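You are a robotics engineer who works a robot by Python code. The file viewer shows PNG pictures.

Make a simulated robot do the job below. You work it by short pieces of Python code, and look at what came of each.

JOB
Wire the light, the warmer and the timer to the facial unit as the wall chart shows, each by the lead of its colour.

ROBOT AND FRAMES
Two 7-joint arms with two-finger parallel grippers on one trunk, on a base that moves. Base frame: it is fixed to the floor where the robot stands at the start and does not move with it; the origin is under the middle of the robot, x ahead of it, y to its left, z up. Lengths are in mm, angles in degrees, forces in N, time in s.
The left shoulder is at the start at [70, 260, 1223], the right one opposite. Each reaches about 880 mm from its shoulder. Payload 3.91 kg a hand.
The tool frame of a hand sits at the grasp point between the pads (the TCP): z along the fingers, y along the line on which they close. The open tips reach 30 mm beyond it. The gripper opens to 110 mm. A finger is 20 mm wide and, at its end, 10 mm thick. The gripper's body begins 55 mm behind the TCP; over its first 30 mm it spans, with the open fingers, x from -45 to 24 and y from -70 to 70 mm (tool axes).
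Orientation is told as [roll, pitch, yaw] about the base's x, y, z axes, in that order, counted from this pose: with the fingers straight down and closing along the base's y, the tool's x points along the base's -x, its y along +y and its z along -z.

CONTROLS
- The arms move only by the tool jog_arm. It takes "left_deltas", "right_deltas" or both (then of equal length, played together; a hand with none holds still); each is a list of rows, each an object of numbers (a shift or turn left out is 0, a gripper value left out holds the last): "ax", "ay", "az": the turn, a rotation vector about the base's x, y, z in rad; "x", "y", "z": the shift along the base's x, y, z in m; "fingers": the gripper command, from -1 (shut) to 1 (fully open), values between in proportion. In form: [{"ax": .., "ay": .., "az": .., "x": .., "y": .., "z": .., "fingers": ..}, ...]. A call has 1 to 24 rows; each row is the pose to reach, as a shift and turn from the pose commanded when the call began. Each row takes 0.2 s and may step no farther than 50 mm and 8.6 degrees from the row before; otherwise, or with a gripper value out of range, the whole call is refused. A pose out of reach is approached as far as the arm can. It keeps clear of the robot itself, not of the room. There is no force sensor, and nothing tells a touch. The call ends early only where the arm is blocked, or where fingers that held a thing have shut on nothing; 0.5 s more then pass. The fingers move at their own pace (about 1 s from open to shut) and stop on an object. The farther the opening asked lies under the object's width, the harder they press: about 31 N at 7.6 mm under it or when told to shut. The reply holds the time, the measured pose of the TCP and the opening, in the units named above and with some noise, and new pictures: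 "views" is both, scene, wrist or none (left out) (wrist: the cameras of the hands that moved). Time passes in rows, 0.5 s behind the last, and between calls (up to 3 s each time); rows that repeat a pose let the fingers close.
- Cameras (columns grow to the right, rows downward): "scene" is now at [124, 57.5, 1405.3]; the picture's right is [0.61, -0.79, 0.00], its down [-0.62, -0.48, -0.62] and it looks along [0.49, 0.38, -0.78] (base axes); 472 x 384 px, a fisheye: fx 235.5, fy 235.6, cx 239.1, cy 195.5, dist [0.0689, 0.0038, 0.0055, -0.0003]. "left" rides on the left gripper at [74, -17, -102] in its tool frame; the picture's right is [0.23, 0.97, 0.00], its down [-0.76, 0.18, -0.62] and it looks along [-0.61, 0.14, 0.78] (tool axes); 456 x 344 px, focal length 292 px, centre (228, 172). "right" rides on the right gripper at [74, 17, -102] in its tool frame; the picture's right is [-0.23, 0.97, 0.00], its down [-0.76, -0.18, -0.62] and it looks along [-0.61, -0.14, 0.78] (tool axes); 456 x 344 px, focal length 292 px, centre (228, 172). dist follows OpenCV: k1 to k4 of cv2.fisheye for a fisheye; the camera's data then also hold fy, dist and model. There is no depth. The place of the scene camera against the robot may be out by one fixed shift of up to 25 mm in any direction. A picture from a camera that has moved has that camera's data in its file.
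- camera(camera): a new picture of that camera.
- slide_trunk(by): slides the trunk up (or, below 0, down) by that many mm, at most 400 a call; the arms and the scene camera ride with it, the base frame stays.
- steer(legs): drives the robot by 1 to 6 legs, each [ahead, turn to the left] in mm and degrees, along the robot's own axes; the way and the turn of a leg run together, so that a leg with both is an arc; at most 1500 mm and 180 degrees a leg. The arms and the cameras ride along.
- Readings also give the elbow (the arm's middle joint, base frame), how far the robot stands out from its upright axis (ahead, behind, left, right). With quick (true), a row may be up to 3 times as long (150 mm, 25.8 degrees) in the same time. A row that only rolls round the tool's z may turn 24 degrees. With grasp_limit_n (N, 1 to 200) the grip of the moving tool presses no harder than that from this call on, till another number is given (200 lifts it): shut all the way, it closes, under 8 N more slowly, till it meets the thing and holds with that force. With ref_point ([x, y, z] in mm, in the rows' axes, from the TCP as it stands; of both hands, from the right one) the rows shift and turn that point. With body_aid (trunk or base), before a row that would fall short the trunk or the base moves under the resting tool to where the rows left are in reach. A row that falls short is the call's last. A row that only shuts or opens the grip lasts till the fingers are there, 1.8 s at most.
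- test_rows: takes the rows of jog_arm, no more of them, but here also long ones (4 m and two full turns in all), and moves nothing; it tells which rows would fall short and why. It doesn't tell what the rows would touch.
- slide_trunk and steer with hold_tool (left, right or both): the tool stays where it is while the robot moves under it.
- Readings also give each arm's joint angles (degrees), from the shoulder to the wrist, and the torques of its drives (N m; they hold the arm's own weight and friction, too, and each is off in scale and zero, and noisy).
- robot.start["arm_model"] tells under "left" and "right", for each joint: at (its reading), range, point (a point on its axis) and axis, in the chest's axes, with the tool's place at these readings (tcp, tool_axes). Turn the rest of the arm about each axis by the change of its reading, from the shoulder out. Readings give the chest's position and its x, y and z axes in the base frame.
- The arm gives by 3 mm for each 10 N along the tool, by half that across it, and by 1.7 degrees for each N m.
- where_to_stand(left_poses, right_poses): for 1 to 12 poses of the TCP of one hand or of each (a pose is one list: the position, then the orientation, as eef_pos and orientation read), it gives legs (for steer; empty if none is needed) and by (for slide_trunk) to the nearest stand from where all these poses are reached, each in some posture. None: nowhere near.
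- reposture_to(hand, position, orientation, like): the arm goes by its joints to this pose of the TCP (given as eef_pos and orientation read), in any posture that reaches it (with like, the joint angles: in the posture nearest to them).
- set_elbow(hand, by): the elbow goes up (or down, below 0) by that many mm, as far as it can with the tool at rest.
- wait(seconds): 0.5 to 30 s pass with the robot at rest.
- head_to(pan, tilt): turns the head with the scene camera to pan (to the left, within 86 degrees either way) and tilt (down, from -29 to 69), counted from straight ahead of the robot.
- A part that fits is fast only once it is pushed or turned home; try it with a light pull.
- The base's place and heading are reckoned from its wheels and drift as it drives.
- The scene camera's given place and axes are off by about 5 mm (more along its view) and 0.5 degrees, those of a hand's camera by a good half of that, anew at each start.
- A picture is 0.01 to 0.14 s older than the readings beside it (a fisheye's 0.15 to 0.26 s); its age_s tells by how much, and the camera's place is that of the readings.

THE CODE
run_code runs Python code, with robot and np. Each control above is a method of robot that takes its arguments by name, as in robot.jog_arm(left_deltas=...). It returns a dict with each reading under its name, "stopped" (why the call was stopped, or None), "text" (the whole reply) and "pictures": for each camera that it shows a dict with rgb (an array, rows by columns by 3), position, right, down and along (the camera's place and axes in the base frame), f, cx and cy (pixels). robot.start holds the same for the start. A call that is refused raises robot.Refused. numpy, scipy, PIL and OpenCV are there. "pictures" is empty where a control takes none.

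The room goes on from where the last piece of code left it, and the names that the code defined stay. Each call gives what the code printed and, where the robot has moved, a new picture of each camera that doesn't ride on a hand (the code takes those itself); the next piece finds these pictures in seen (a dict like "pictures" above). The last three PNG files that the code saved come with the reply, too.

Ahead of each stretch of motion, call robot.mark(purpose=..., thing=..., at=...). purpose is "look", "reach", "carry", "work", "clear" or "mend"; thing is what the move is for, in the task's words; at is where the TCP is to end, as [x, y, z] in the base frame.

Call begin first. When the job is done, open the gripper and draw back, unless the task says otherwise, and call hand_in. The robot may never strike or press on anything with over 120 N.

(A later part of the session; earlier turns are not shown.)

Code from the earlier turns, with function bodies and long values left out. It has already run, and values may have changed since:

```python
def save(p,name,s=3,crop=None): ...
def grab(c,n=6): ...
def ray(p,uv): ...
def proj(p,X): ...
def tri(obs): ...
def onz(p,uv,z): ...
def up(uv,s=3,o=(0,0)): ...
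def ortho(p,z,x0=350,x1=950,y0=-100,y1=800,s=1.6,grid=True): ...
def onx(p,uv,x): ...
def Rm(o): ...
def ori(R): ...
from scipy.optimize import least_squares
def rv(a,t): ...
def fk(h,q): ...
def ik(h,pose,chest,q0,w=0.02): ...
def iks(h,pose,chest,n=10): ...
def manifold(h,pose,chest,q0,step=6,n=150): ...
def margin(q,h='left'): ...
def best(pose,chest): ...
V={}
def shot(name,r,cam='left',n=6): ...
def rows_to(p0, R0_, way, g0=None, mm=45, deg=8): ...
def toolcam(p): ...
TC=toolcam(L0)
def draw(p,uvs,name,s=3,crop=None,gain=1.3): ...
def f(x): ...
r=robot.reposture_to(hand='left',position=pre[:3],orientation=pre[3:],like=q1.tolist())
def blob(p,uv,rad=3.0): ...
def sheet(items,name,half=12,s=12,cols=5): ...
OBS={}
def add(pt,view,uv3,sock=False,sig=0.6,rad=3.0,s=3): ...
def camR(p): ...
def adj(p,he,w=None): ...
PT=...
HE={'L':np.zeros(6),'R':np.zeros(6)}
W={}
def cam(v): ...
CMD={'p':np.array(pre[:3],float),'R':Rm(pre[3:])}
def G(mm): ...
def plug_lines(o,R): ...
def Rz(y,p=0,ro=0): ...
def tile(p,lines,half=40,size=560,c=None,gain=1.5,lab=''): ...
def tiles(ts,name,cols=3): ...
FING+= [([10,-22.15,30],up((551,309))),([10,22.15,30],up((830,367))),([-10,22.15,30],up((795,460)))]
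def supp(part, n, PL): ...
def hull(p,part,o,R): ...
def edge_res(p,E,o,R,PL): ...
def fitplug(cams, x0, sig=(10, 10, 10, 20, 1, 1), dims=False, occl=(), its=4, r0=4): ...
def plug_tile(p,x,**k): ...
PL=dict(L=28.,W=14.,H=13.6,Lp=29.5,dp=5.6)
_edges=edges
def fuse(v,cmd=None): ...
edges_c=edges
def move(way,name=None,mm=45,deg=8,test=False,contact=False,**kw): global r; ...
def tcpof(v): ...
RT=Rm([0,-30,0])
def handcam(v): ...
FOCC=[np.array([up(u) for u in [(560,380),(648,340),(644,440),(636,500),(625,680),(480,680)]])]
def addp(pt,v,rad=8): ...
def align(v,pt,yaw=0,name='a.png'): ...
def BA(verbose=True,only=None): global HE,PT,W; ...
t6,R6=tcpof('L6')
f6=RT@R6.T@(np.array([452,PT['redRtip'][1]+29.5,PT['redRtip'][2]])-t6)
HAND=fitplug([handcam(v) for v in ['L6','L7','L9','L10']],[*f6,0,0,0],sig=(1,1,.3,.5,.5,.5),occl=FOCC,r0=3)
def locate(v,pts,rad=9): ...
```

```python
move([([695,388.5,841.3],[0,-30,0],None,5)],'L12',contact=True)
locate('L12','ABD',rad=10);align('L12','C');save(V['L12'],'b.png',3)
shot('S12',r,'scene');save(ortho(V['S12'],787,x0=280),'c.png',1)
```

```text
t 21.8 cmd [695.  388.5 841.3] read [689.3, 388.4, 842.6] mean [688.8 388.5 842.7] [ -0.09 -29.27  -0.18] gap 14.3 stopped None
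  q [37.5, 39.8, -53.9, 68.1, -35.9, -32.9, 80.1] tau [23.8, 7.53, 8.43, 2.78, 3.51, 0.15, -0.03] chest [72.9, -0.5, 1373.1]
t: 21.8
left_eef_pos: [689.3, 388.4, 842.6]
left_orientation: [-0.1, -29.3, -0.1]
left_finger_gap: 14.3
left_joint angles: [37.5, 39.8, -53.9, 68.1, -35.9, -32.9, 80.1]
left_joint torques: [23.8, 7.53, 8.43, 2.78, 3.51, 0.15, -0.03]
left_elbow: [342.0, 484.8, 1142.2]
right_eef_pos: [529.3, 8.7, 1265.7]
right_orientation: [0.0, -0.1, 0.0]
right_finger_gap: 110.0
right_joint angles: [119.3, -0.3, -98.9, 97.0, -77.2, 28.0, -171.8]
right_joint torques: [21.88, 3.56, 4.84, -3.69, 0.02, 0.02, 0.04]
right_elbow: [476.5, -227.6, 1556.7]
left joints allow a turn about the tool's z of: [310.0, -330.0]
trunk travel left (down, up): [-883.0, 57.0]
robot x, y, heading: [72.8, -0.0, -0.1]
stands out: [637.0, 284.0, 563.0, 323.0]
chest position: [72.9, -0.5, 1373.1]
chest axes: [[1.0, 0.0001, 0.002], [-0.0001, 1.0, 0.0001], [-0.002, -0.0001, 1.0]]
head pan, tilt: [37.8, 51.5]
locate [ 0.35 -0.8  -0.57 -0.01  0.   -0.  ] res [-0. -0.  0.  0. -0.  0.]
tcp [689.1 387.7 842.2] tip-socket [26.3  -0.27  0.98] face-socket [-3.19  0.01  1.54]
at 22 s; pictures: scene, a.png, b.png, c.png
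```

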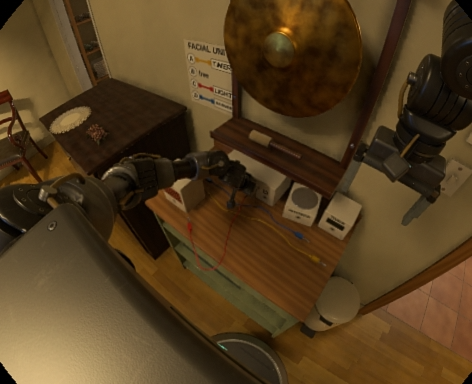

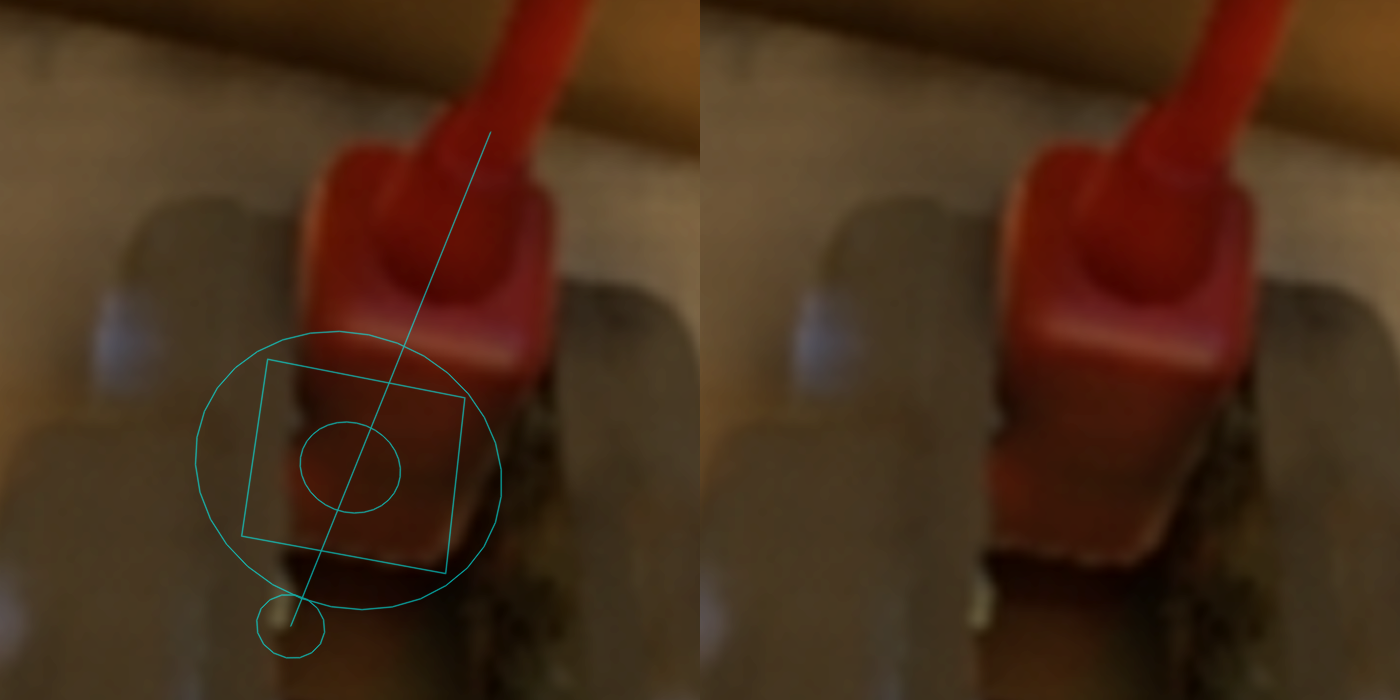

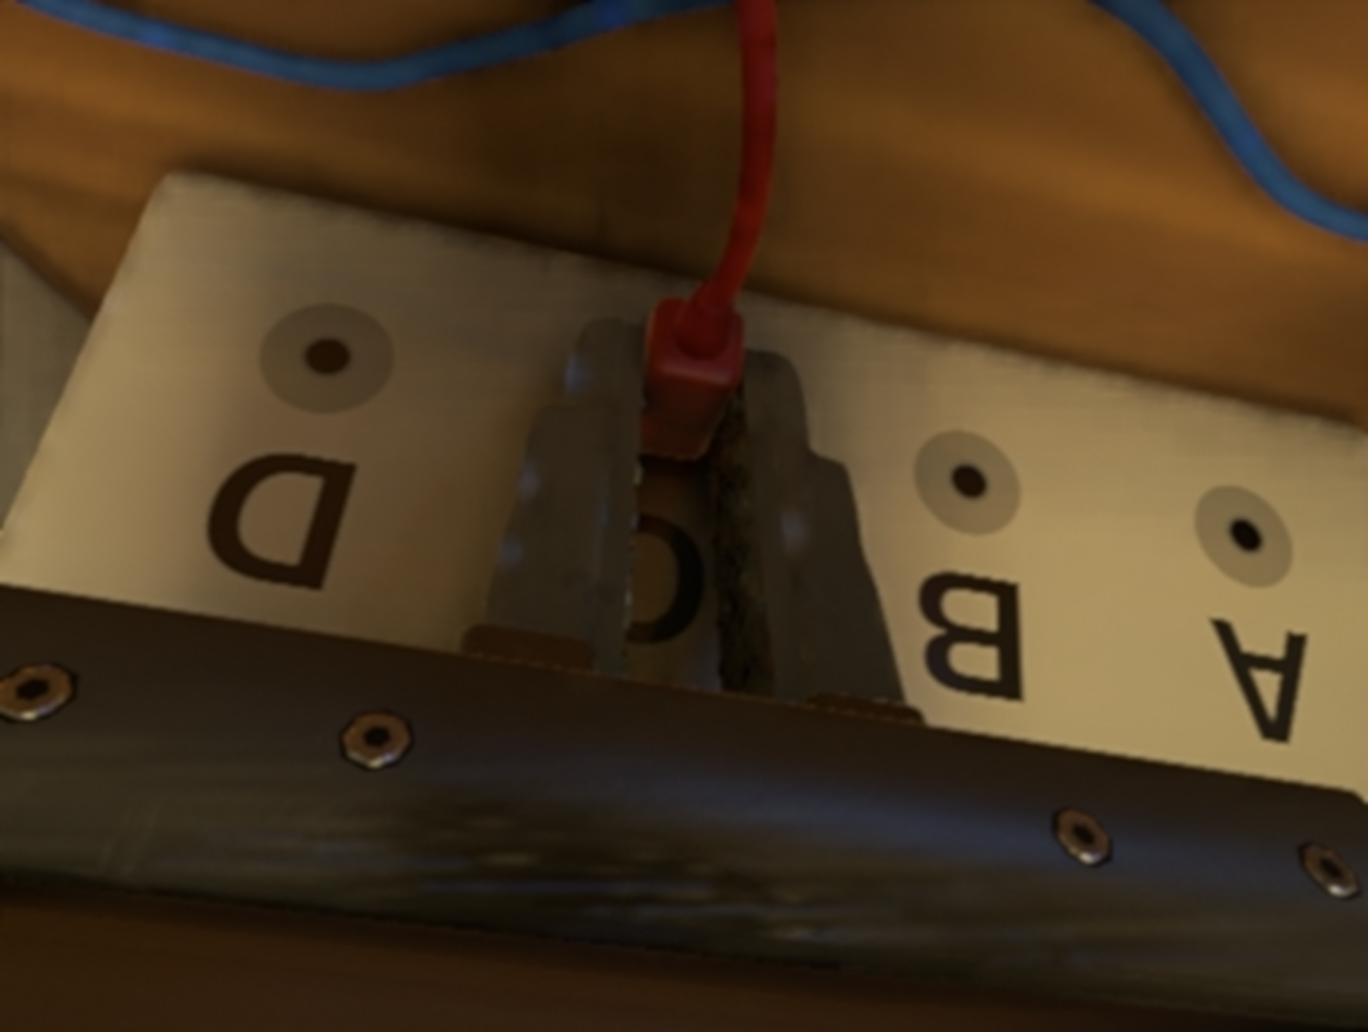

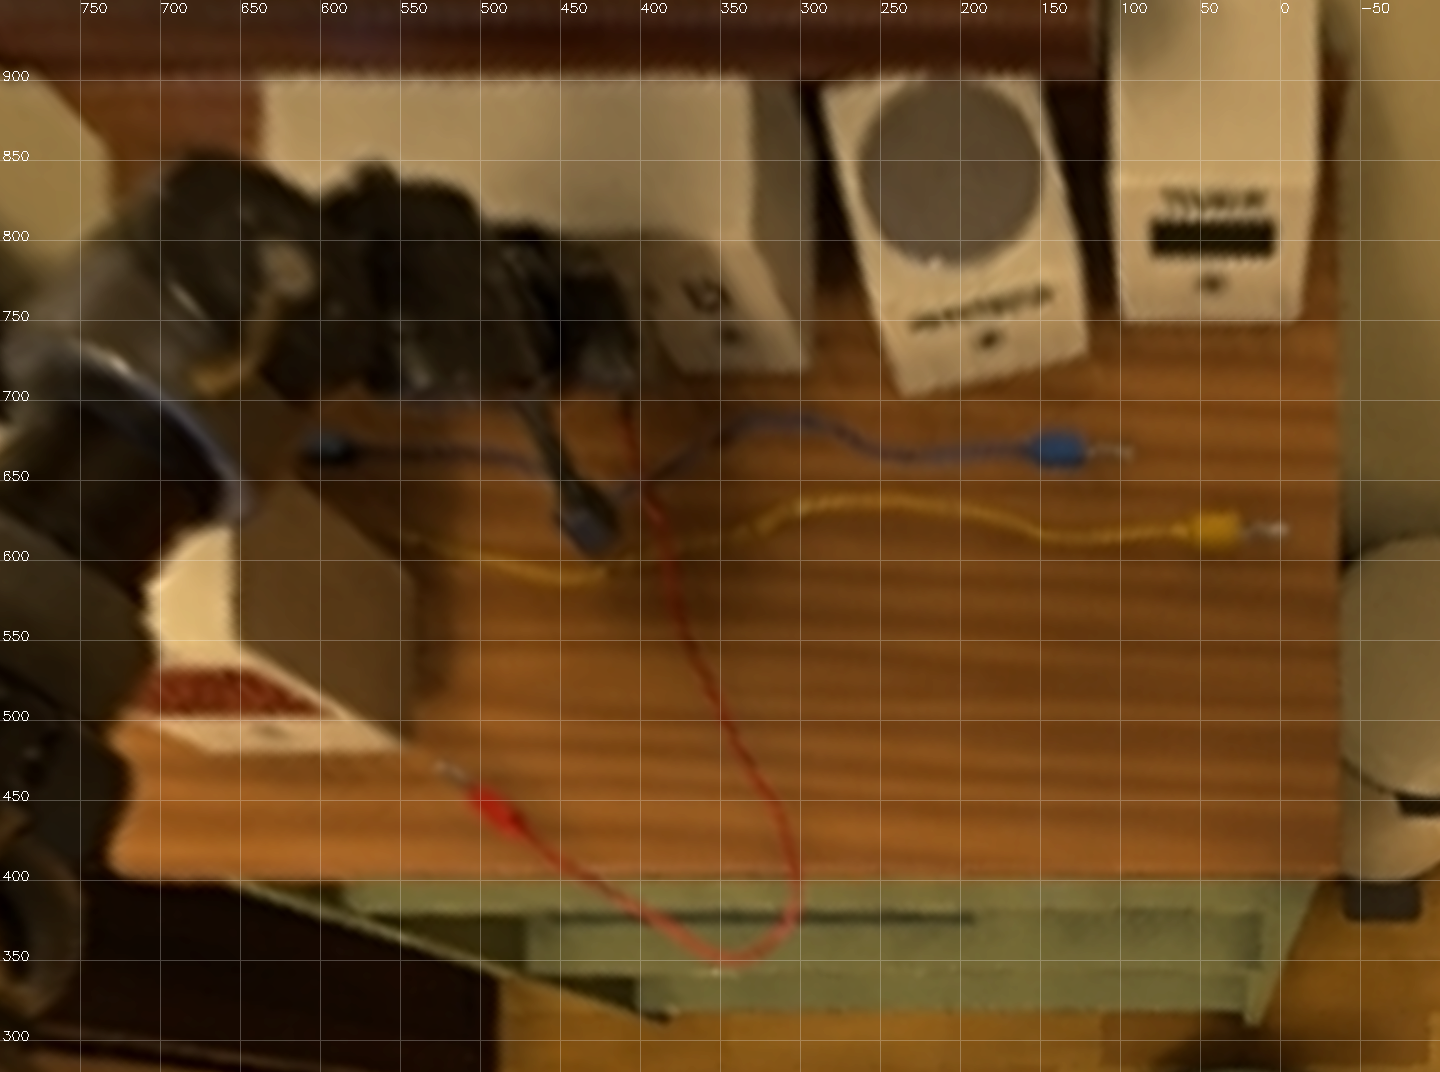

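```python
def force(v,v0):
    q=V[v]['r']['left_joint angles'];t,R,pts,axs=fk('left',q);t=t+R@RT.T@HAND[:3]
    J=np.cross(axs,(t-pts)/1000);d=np.array(V[v]['r']['left_joint torques'])-np.array(V[v0]['r']['left_joint torques'])
    w=1/np.array([1.5,1.5,.7,.7,.2,.2,.15]);return np.linalg.lstsq(J*w[:,None],d*w,rcond=None)[0].round(1)
print(force('L11','L10'),force('L12','L10'))
move([([700,388.3,841.5],[0,-30,0],None,2.5)],'L13',contact=True)
locate('L13','ABD',rad=10);align('L13','C');print(force('L13','L10'))
```

```text
[ 2.3 -0.1 -0.6] [12.3  0.3 -2.5]
t 22.6 cmd [700.  388.3 841.5] read [689.5, 388.4, 842.7] mean [689.1 388.6 842.6] [ -0.09 -28.93  -0.42] gap 14.3 stopped None
  q [37.8, 39.6, -53.9, 67.4, -36.4, -32.6, 79.9] tau [28.0, 8.09, 10.78, 2.14, 5.56, 0.16, -0.16] chest [70.7, -0.6, 1373.2]
t: 22.6
left_eef_pos: [689.5, 388.4, 842.7]
left_orientation: [-0.1, -28.9, -0.4]
left_finger_gap: 14.3
left_joint angles: [37.8, 39.6, -53.9, 67.4, -36.4, -32.6, 79.9]
left_joint torques: [28.0, 8.09, 10.78, 2.14, 5.56, 0.16, -0.16]
left_elbow: [349.8, 481.8, 1140.3]
right_eef_pos: [529.6, 8.3, 1266.6]
right_orientation: [-0.1, -0.2, 0.0]
right_finger_gap: 110.0
right_joint angles: [119.3, -0.3, -98.9, 97.0, -77.2, 28.0, -171.8]
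right_joint torques: [21.59, 2.99, 4.01, -3.71, 0.06, 0.05, 0.03]
right_elbow: [475.3, -226.6, 1552.1]
left joints allow a turn about the tool's z of: [310.0, -330.0]
trunk travel left (down, up): [-883.0, 57.0]
robot x, y, heading: [72.7, -0.0, -0.1]
stands out: [637.0, 284.0, 561.0, 323.0]
chest position: [70.7, -0.6, 1373.2]
chest axes: [[1.0, 0.0002, 0.003], [-0.0002, 1.0, 0.0004], [-0.003, -0.0004, 1.0]]
head pan, tilt: [37.8, 51.5]
locate [ 0.22 -0.78 -0.26 -0.05  0.    0.03] res [ 0.  -0.1 -0.  -0.  -0.   0.1]
tcp [689.3 387.8 842.3] tip-socket [26.31 -0.36  0.86] face-socket [-3.18  0.03  1.58]
[22.5  1.8 -5.1]
at 23 s; pictures: scene, a.png
```

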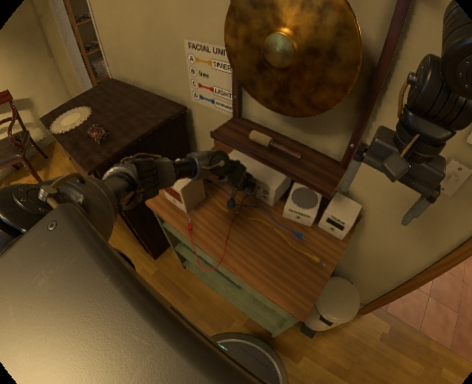

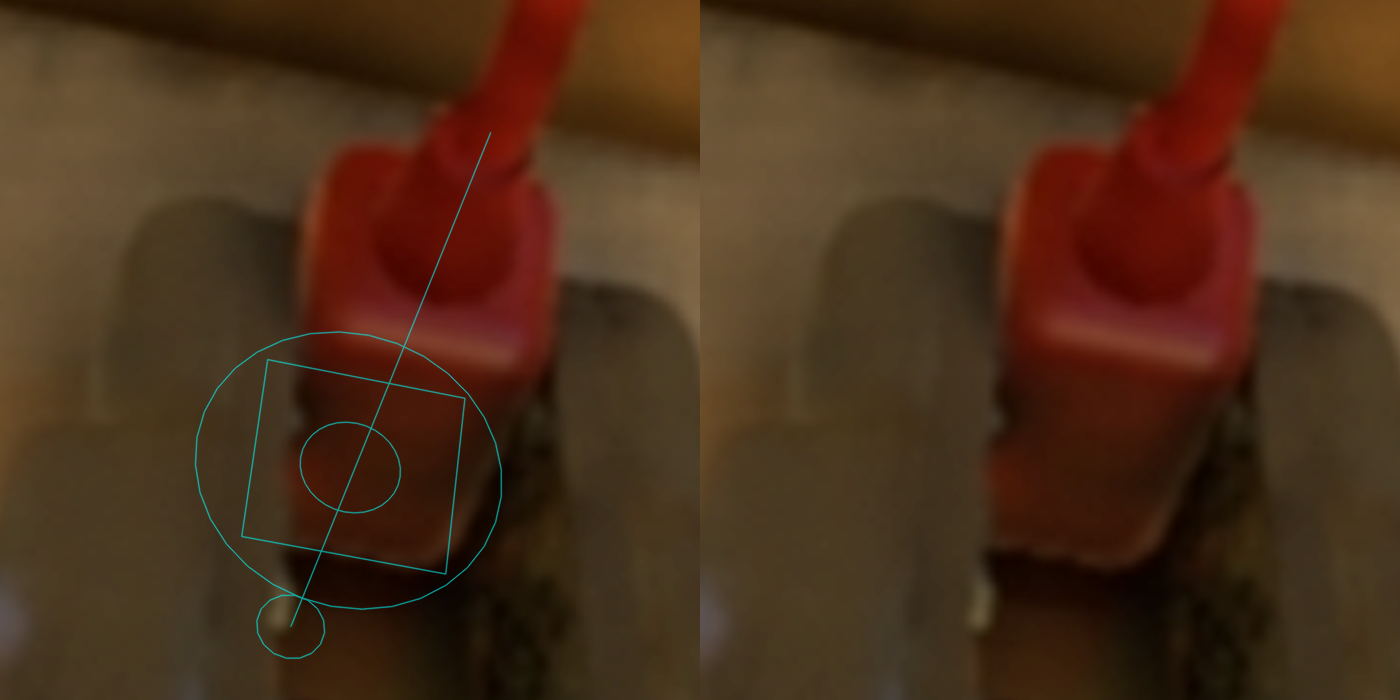

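```python
move([([686.5,388.1,842],[0,-30,0],None,5)],'L14',contact=True)
locate('L14','ABD',rad=10);align('L14','C');print(force('L14','L10'))
```

```text
t 23.6 cmd [686.5 388.1 842. ] read [689.1, 387.9, 841.4] mean [688.5 388.1 841.3] [  0.12 -29.99  -0.05] gap 14.3 stopped None
  q [36.6, 40.4, -53.7, 69.8, -34.6, -33.7, 80.2] tau [16.87, 8.51, 5.51, 2.38, 0.79, 0.1, -0.18] chest [76.0, 1.0, 1372.6]
locate [ 0.37 -0.8   0.31 -0.03 -0.    0.02] res [ 0.  -0.  -0.  -0.  -0.   0.1]
tcp [688.8 387.3 841.6] tip-socket [26.35 -0.32  1.09] face-socket [-3.15 -0.17  1.27]
[-0.1 -0.8 -1.5]
at 24 s; pictures: scene, a.png
```

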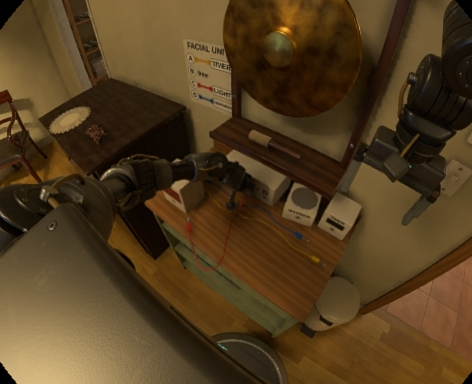

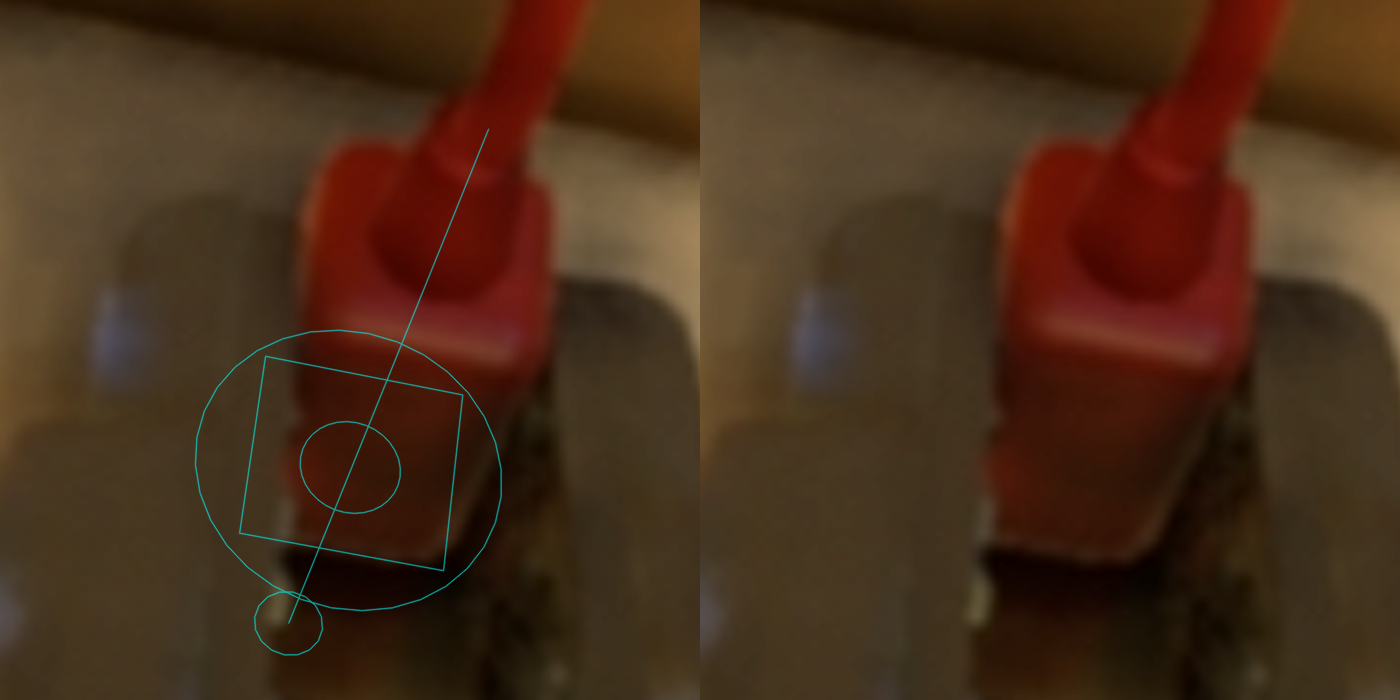

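```python
move([([684.5,388.1,842],[0,-30,0],None,5)],'L15',contact=True)
locate('L15','ABD',rad=10);align('L15','C');print(force('L15','L10'))
```

```text
t 24.0 cmd [684.5 388.1 842. ] read [688.9, 387.8, 841.1] mean [688.6 387.9 841.5] [  0.   -30.42   0.07] gap 14.3 stopped None
  q [36.2, 40.6, -53.7, 70.3, -33.9, -33.9, 80.1] tau [13.42, 9.27, 4.41, 2.34, -0.31, 0.0, -0.12] chest [77.9, -0.9, 1373.4]
locate [-0.04 -0.54 -0.17 -0.    0.    0.01] res [ 0.  0. -0. -0.  0.  0.]
tcp [688.5 387.3 841.3] tip-socket [26.23 -0.32  1.22] face-socket [-3.27 -0.2   1.17]
[-5.8 -0.9 -0.4]
at 24 s; pictures: scene, a.png
```

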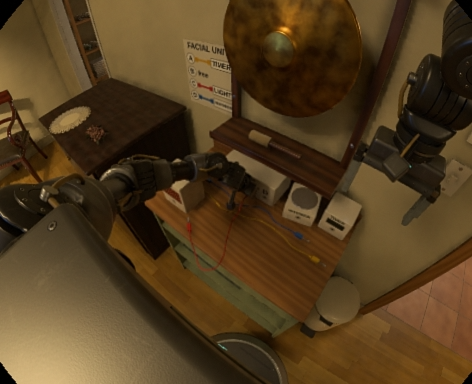

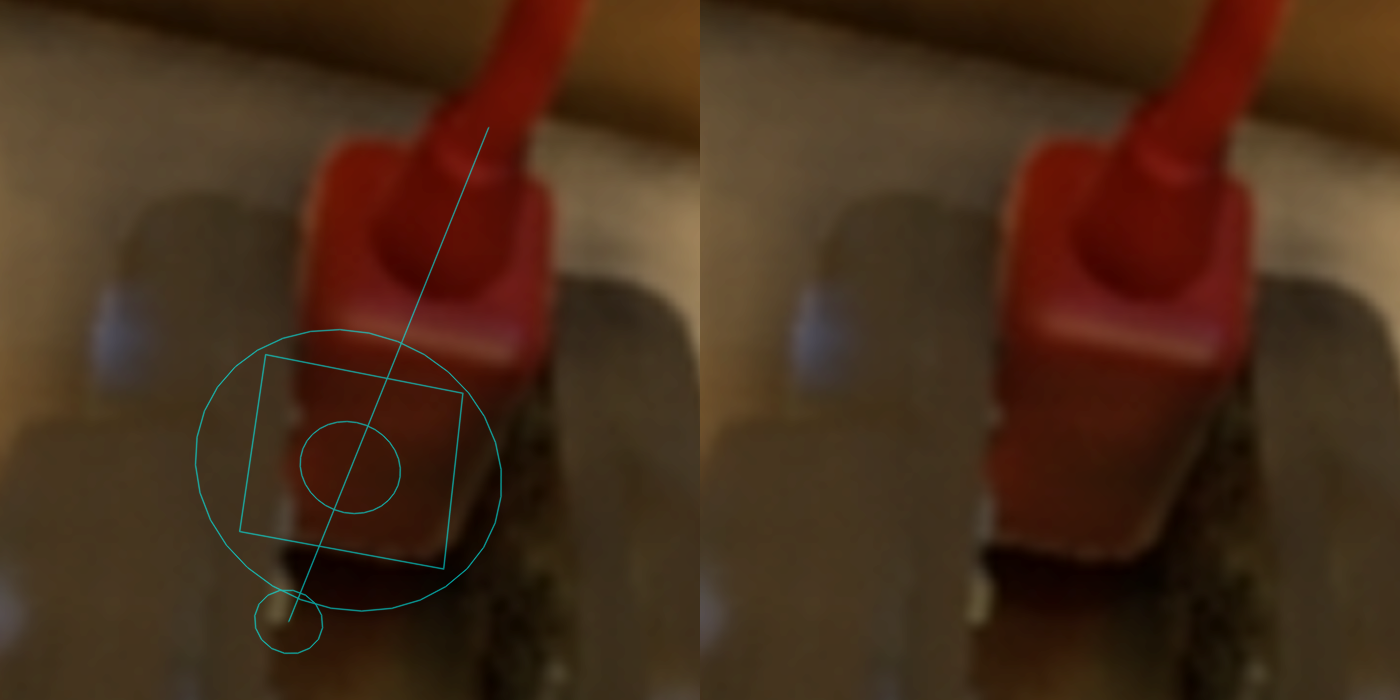

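```python
SO=[('S0','A',(720,415)),('S0','B',(758,436)),('S0','C',(798,456)),('S0','D',(838,476)),('S0','timer',(1063,571)),('S0','warmer',(951,535)),('S0','light',(541,490)),
('S1','A',(679,446)),('S1','D',(803,511)),('S1','timer',(1042,616)),('S1','warmer',(922,577)),('S1','light',(492,527)),('S2','timer',(996,689)),('S2','warmer',(895,654)),('S2','D',(792,594)),('S2','A',(685,530))]
SO=[(v,k,blob(V[v],up(uv),2.2)) for v,k,uv in SO]+[(v,k,up(uv)) for v,k,uv in [('S1','redRtip',(882,840)),('S1','yelRtip',(1023,741)),('S2','redRtip',(854,881)),('S2','yelRtip',(977,799)),('S0','redRtip',(923,775))]]
s=least_squares(lambda h:np.r_[np.concatenate([proj(adj(V[v],h),PT[k])[0]-uv for v,k,uv in SO])/0.5,h/np.array([15,15,15,.6,.6,.6])],np.zeros(6),loss='soft_l1');HE['S']=s.x;print(s.x,np.abs(s.fun).max())
c12=V['S12'];tipL=onz(cam('S12'),proj(c12,[472,528,787])[0],787.5);rearL=onz(cam('S12'),proj(c12,[428,470,787])[0],787.5)
yw=np.degrees(np.arctan2(*(tipL-rearL)[1::-1]));face=tipL-Rz(yw)@[29.5,0,0];print(tipL,rearL,yw,face)
def grasp_pose(face,yw,back=0): 
    R=Rm([0,-30,yw]);return np.array(face,float)+Rz(yw)@[-28,0,26.3]-R[:,2]*back,R
gp=grasp_pose(face,yw,65)
w1=[([688,388,842],[0,-30,0],G(34)),([688,388,842],[0,-30,0],G(36)),([668,388,875],[0,-30,0],None,20)]
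w2=[([540,385,915],[0,-30,22]),(gp[0]+[10,-10,25],[0,-30,yw-5]),gp]
move(w1+w2+[grasp_pose(face,yw)],test=True,mm=40)
robot.mark(purpose='clear',thing='red plug in socket C',at=[668,388,875])
move(w1,'L16');save(V['L16'],'a.png',3)
```

```text
[ 3.55 -3.58 21.26 -0.48  0.17  0.24] 1.744646844708825
[477.3 518.4 787.5] [434.3 462.4 787.5] 52.48088617952368 [459.33 495.   787.5 ]
15 every row is in reach
t 25.5 cmd [668. 388. 875.] read [668.6, 388.3, 874.8] mean [668.1 388.8 874.5] [ -0.31 -30.04   0.28] gap 36.0 stopped None
  q [35.9, 45.1, -52.6, 80.0, -39.8, -37.1, 87.2] tau [16.91, 8.75, 6.24, 2.34, 0.96, 0.14, -0.12] chest [75.3, 0.8, 1373.5]
at 26 s; pictures: scene, a.png
```

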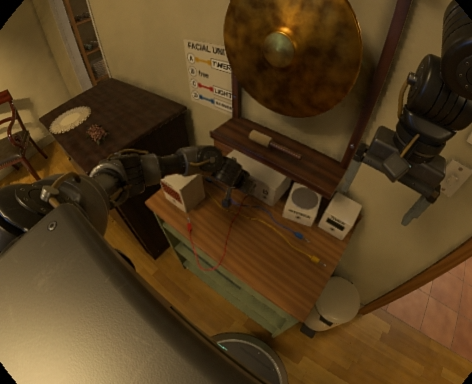

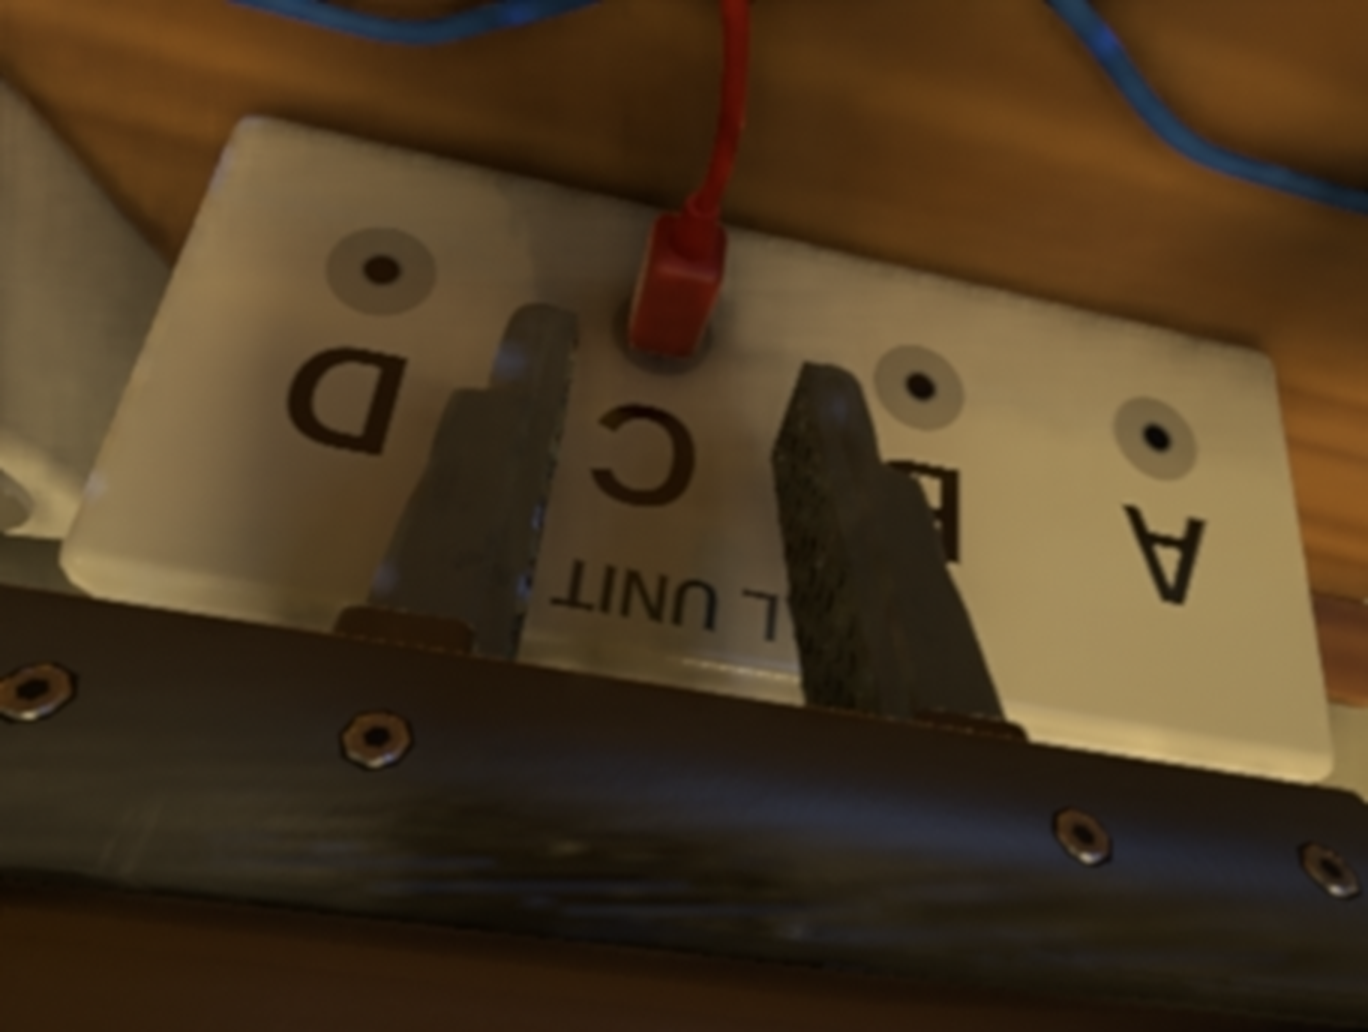

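```python
for s_ in 'ABD': addp(s_,'L16',9)
locate('L16','ABD')
xc=fitplug([cam('L16')],[*PT['C'],0,0,0],sig=(5,.1,.1,1,.3,1),r0=3)
robot.mark(purpose='reach',thing='red lead, other plug',at=grasp_pose(face,yw)[0].round().tolist())
move(w2,'L17',mm=40);save(V['L17'],'a.png',3)
x2=fitplug([cam('L17')],[*face,yw,0,0],sig=(10,10,.3,10,1,3),r0=9,its=6)
tiles([plug_tile(cam('L16'),xc,half=45),plug_tile(cam('L17'),x2,half=45)],'b.png',2)
```

```text
A L16 shift [0.5 0.1]
B L16 shift [0.3 0. ]
D L16 shift [-0.4 -0.3]
locate [ 0.64  0.05 -0.33 -0.02 -0.    0.02] res [ 0.1 -0.  -0.1 -0.   0.   0.1]
plug [716.32 387.04 815.26  -0.03  -0.03   1.18] n [80] rms 0.65 sd [0.67 0.09 0.1  0.44 0.3  0.85] 
t 29.7 cmd [422.5 447.  870.1] read [421.6, 446.0, 869.8] mean [421.5 446.5 869.4] [ -0.2  -30.23  52.58] gap 36.0 stopped None
  q [-18.9, 36.6, -9.3, 116.7, -5.5, -81.0, 83.5] tau [2.2, 9.44, 4.29, 5.22, 0.65, 0.01, -0.11] chest [76.7, -0.9, 1372.4]
plug [456.04 491.14 787.48  52.28   0.14  -2.23] n [84] rms 0.7 sd [0.39 0.48 0.3  0.6  0.93 1.66]
at 30 s; pictures: scene, a.png, b.png
```

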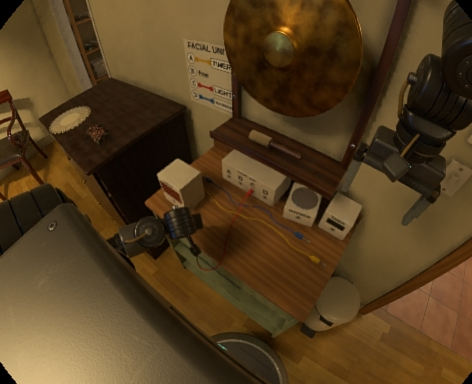

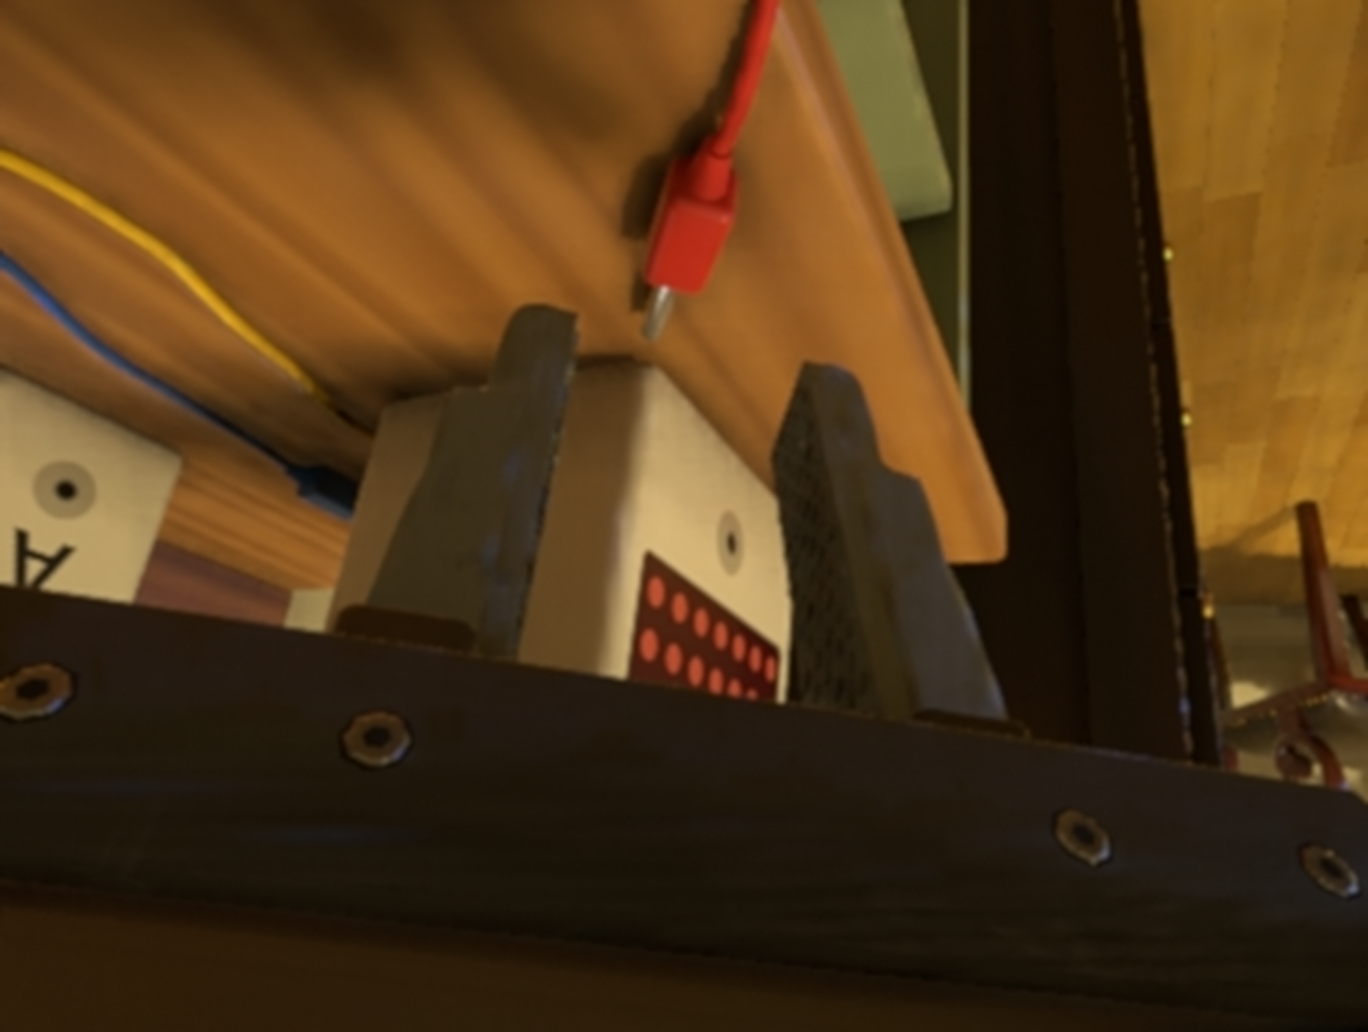

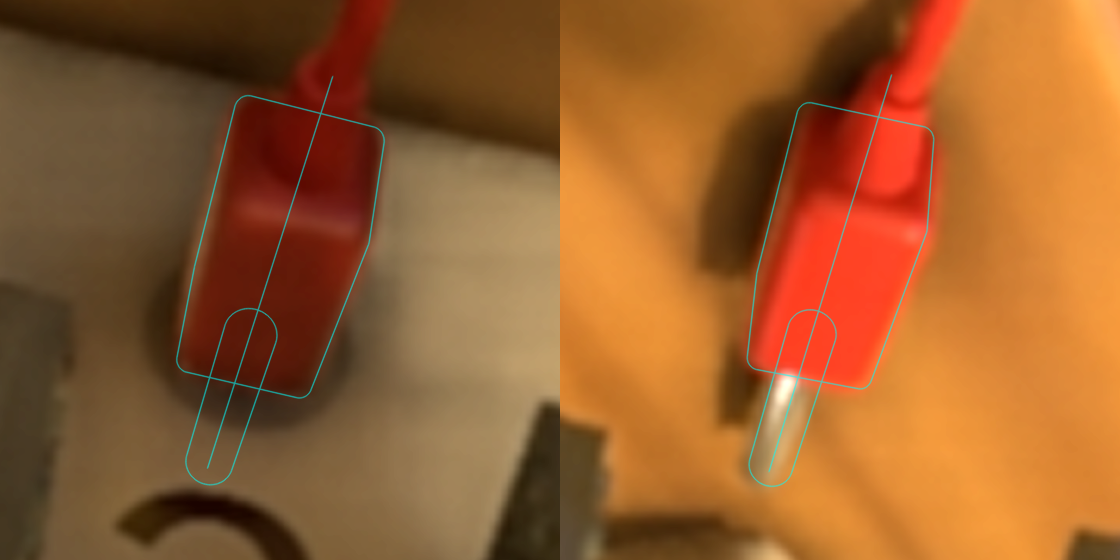

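```python
def edges(p,o,R,rng_=3.5,occl=()): return _edges(p,o,R,rng_,occl)+edges_c(p,o,R,rng_,occl)
addp('A','L17',6);add('light','L17',(731,542),True,rad=4.5)
BA(only=['L17','light','A'])
x2=fitplug([cam('L17')],[*x2[:2],787.2,x2[3],0,0],sig=(10,10,.1,10,1,3),r0=3)
gp=grasp_pose(x2[:3],x2[3]);print(gp[0])
move([(gp[0]-gp[1][:,2]*20,gp[1],G(32),24),(gp[0]+[0,0,1.0],gp[1],G(28),11)],'L18')
h=fitplug([handcam('L18')],[28,0,-27.3,0,0,0],sig=(5,5,.5,3,1,3),r0=5,its=5)
tiles([plug_tile(handcam('L18'),h,half=50),plug_tile(handcam('L18'),np.array([28,-.5,-26.4,0,0,0]),half=50),plug_tile(handcam('L6'),np.array([28,-.5,-26.4,0,0,0]),half=50)],'b.png');save(V['L18'],'a.png',3)
```

```text
A L17 shift [ 0.  -0.4]
L17 [-0.13  0.02  0.25  0.01 -0.02  0.  ] {}
cost 33.7 [ 0.94 -1.92  2.29 -0.03 -0.15  0.13]
A [717.1 507.1 815.3]
light [484.9 597.7 815.2]
plug [456.32 491.81 787.2   51.95   0.34  -0.57] n [176] rms 0.78 sd [0.22 0.27 0.1  0.34 0.83 0.98] 
[439.06 469.76 813.5 ]
t 31.0 cmd [439.1 469.8 814.5] read [438.2, 469.5, 815.3] mean [437.8 469.7 814.9] [  0.03 -29.99  52.02] gap 27.9 stopped None
  q [-14.6, 38.5, -15.3, 103.6, -3.8, -70.8, 85.3] tau [3.52, 10.02, 4.73, 4.56, 0.69, -0.01, -0.16] chest [74.8, -0.2, 1372.6]
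plug [ 27.36  -1.15 -27.66  -0.64  -0.26   0.74] n [181] rms 0.67 sd [0.88 0.14 0.44 0.41 0.6  1.05]
at 31 s; pictures: scene, b.png, a.png
```

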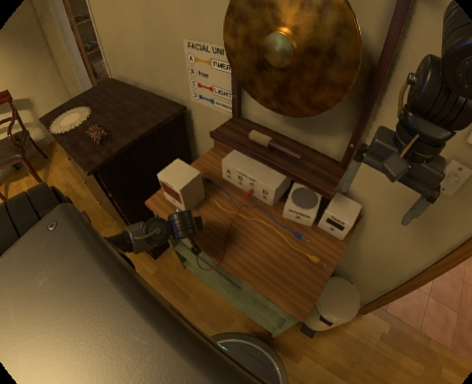

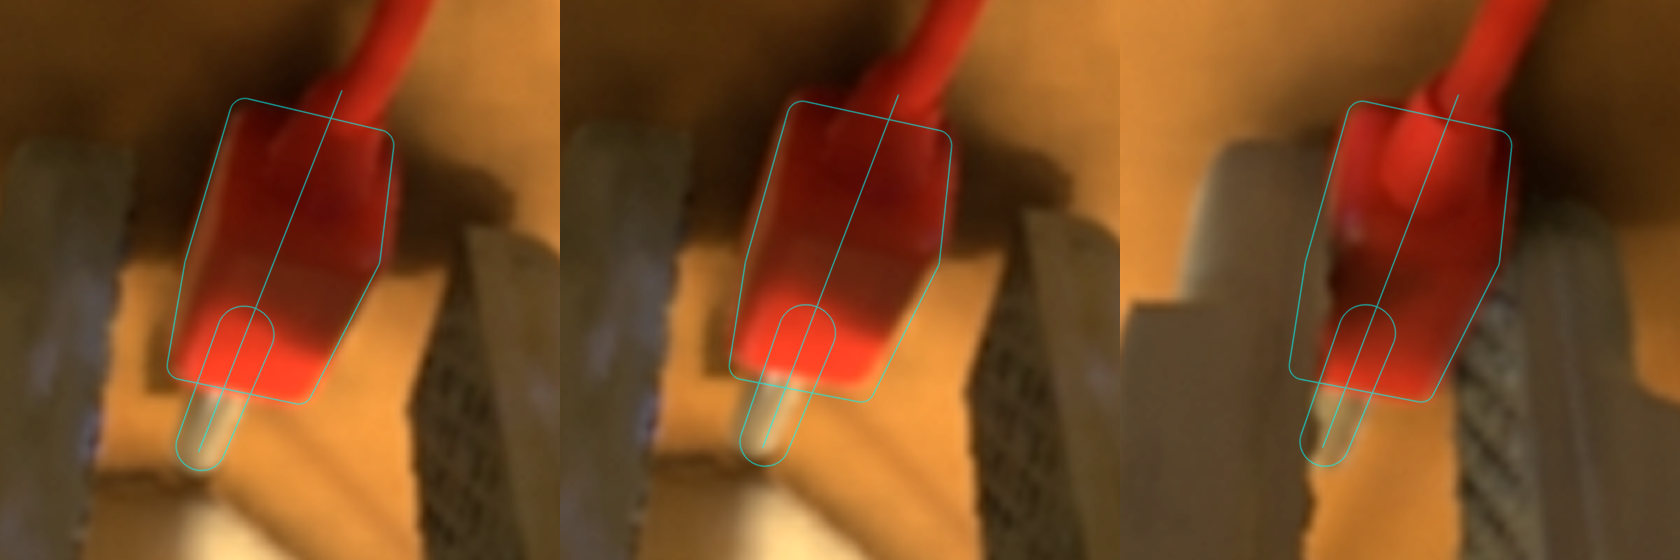

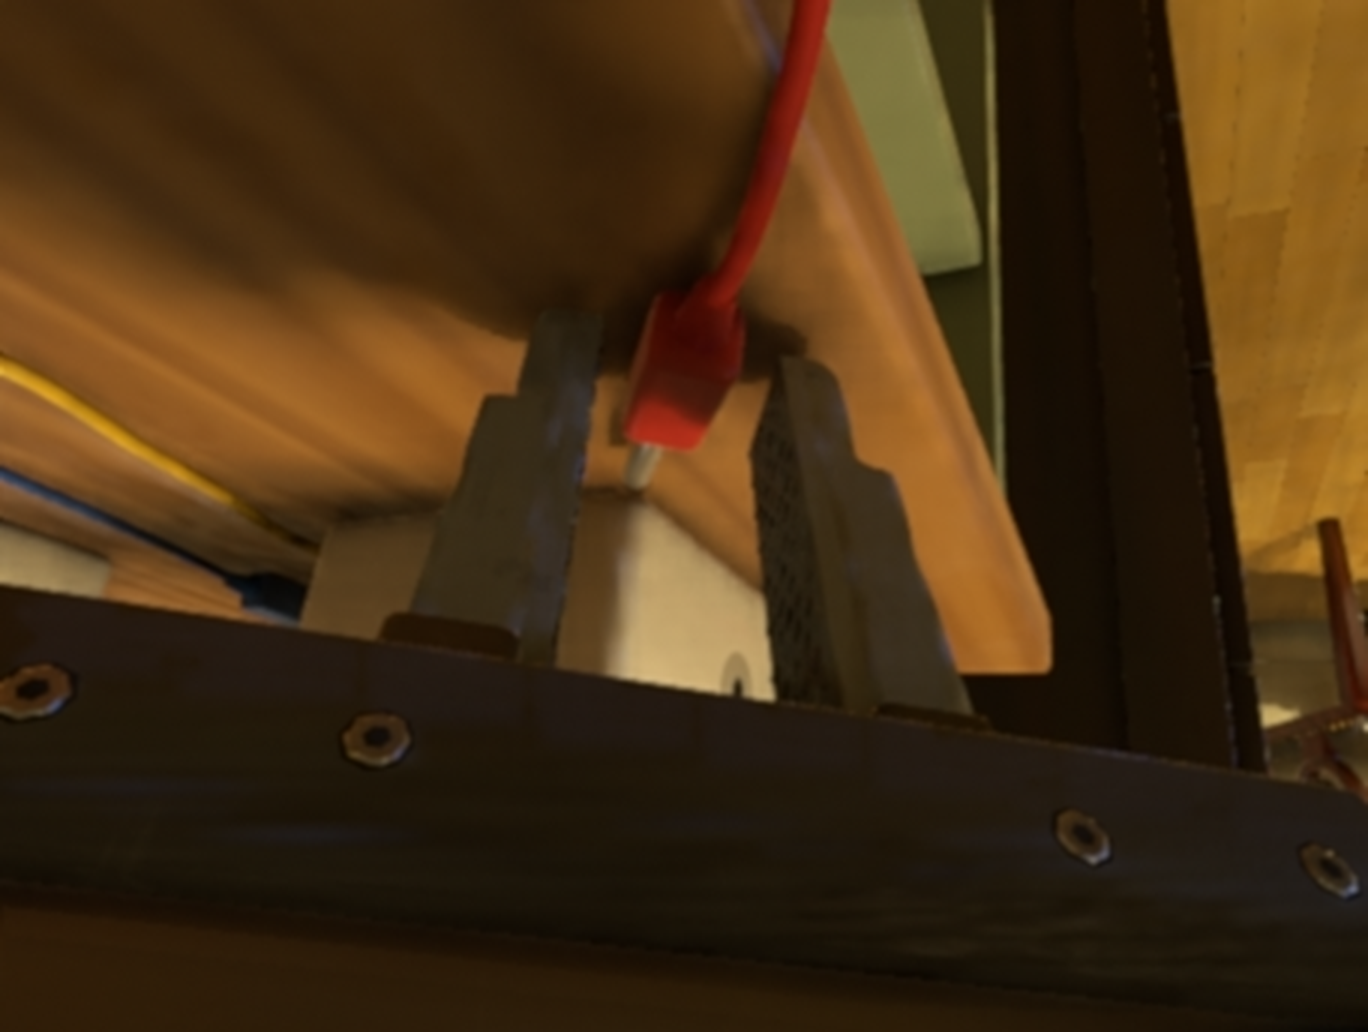

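```python
g=CMD['p']+Rz(52)@[-0.6,-0.6,-1.5]
move([(g,CMD['R'],G(21)),(g,CMD['R'],-1)],'L19')
H0=np.array([28.2,-.5,-26.4,0,0,0])
h=fitplug([handcam('L19')],H0,sig=(1.5,1,.5,1,1,.5),occl=FOCC,r0=3)
h6=fitplug([handcam('L6')],H0,sig=(1.5,1,.5,1,1,.5),occl=FOCC,r0=3)
tiles([plug_tile(handcam('L19'),H0,half=50),plug_tile(handcam('L6'),H0,half=50)],'b.png',2)
way=[([428,465,838],[0,-30,48],None,20),([400,530,852],[0,-30,18]),([402,590,845],[0,-30,2]),([410,598.2,841.6],[0,-30,0])]
move(way+[([466,598.2,841.6],[0,-30,0])],test=True,mm=30)
```

```text
t 31.7 cmd [439.2 468.9 813. ] read [438.4, 469.3, 812.4] mean [438.5 469.  813. ] [ -0.03 -29.96  52.01] gap 13.9 stopped None
  q [-14.4, 38.5, -15.9, 103.3, -3.3, -70.7, 85.3] tau [3.47, 11.07, 4.5, 4.55, 0.79, 0.11, -0.1] chest [74.8, -0.4, 1372.6]
plug [ 28.66   0.05 -26.15  -0.15  -0.42  -0.13] n [114] rms 0.74 sd [0.74 0.2  0.36 0.46 0.73 0.46] 
plug [ 27.87  -0.46 -26.35  -0.15   0.02  -0.29] n [118] rms 0.58 sd [0.72 0.17 0.36 0.36 0.79 0.45] 
12 every row is in reach
at 32 s; pictures: scene, b.png
```

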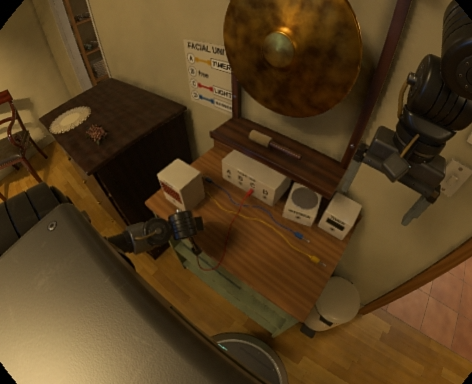

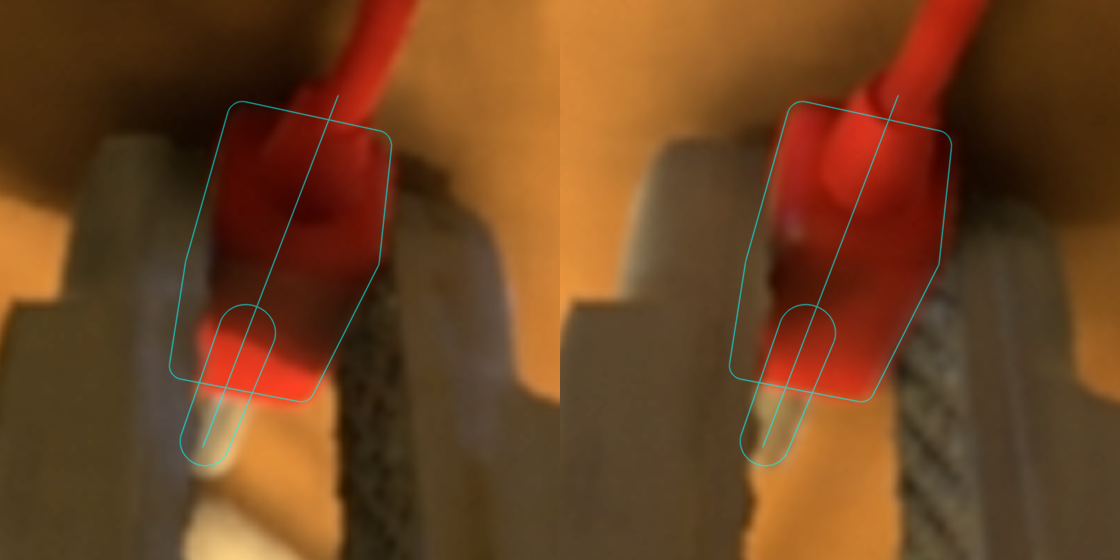

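```python
HAND=np.array([28.8,-0.3,-26.1,0,-0.3,0])
robot.mark(purpose='carry',thing='red lead to the light',at=[456,598,841])
move(way,'L20',mm=30)
h=fitplug([handcam('L20')],HAND,sig=(1,1,.3,1,1,.5),occl=FOCC,r0=3)
align('L20','light');save(V['L20'],'b.png',3)
```

```text
t 34.2 cmd [410.  598.2 841.6] read [410.7, 598.8, 841.1] mean [410.1 599.4 841.3] [ -0.01 -30.11  -0.01] gap 13.9 stopped None
  q [-30.8, 59.6, 1.6, 90.3, -27.2, -14.5, 63.0] tau [1.71, 15.9, 6.58, 1.7, 1.05, 0.13, -0.07] chest [75.0, -0.4, 1372.3]
plug [ 28.65  -0.1  -26.23  -0.51   0.23  -0.27] n [114] rms 0.74 sd [0.54 0.19 0.25 0.47 0.71 0.45] 
tcp [410.1 599.  841.4] tip-socket [-16.48   0.97   0.32] face-socket [-45.98   0.97   0.11]
at 34 s; pictures: scene, a.png, b.png
```

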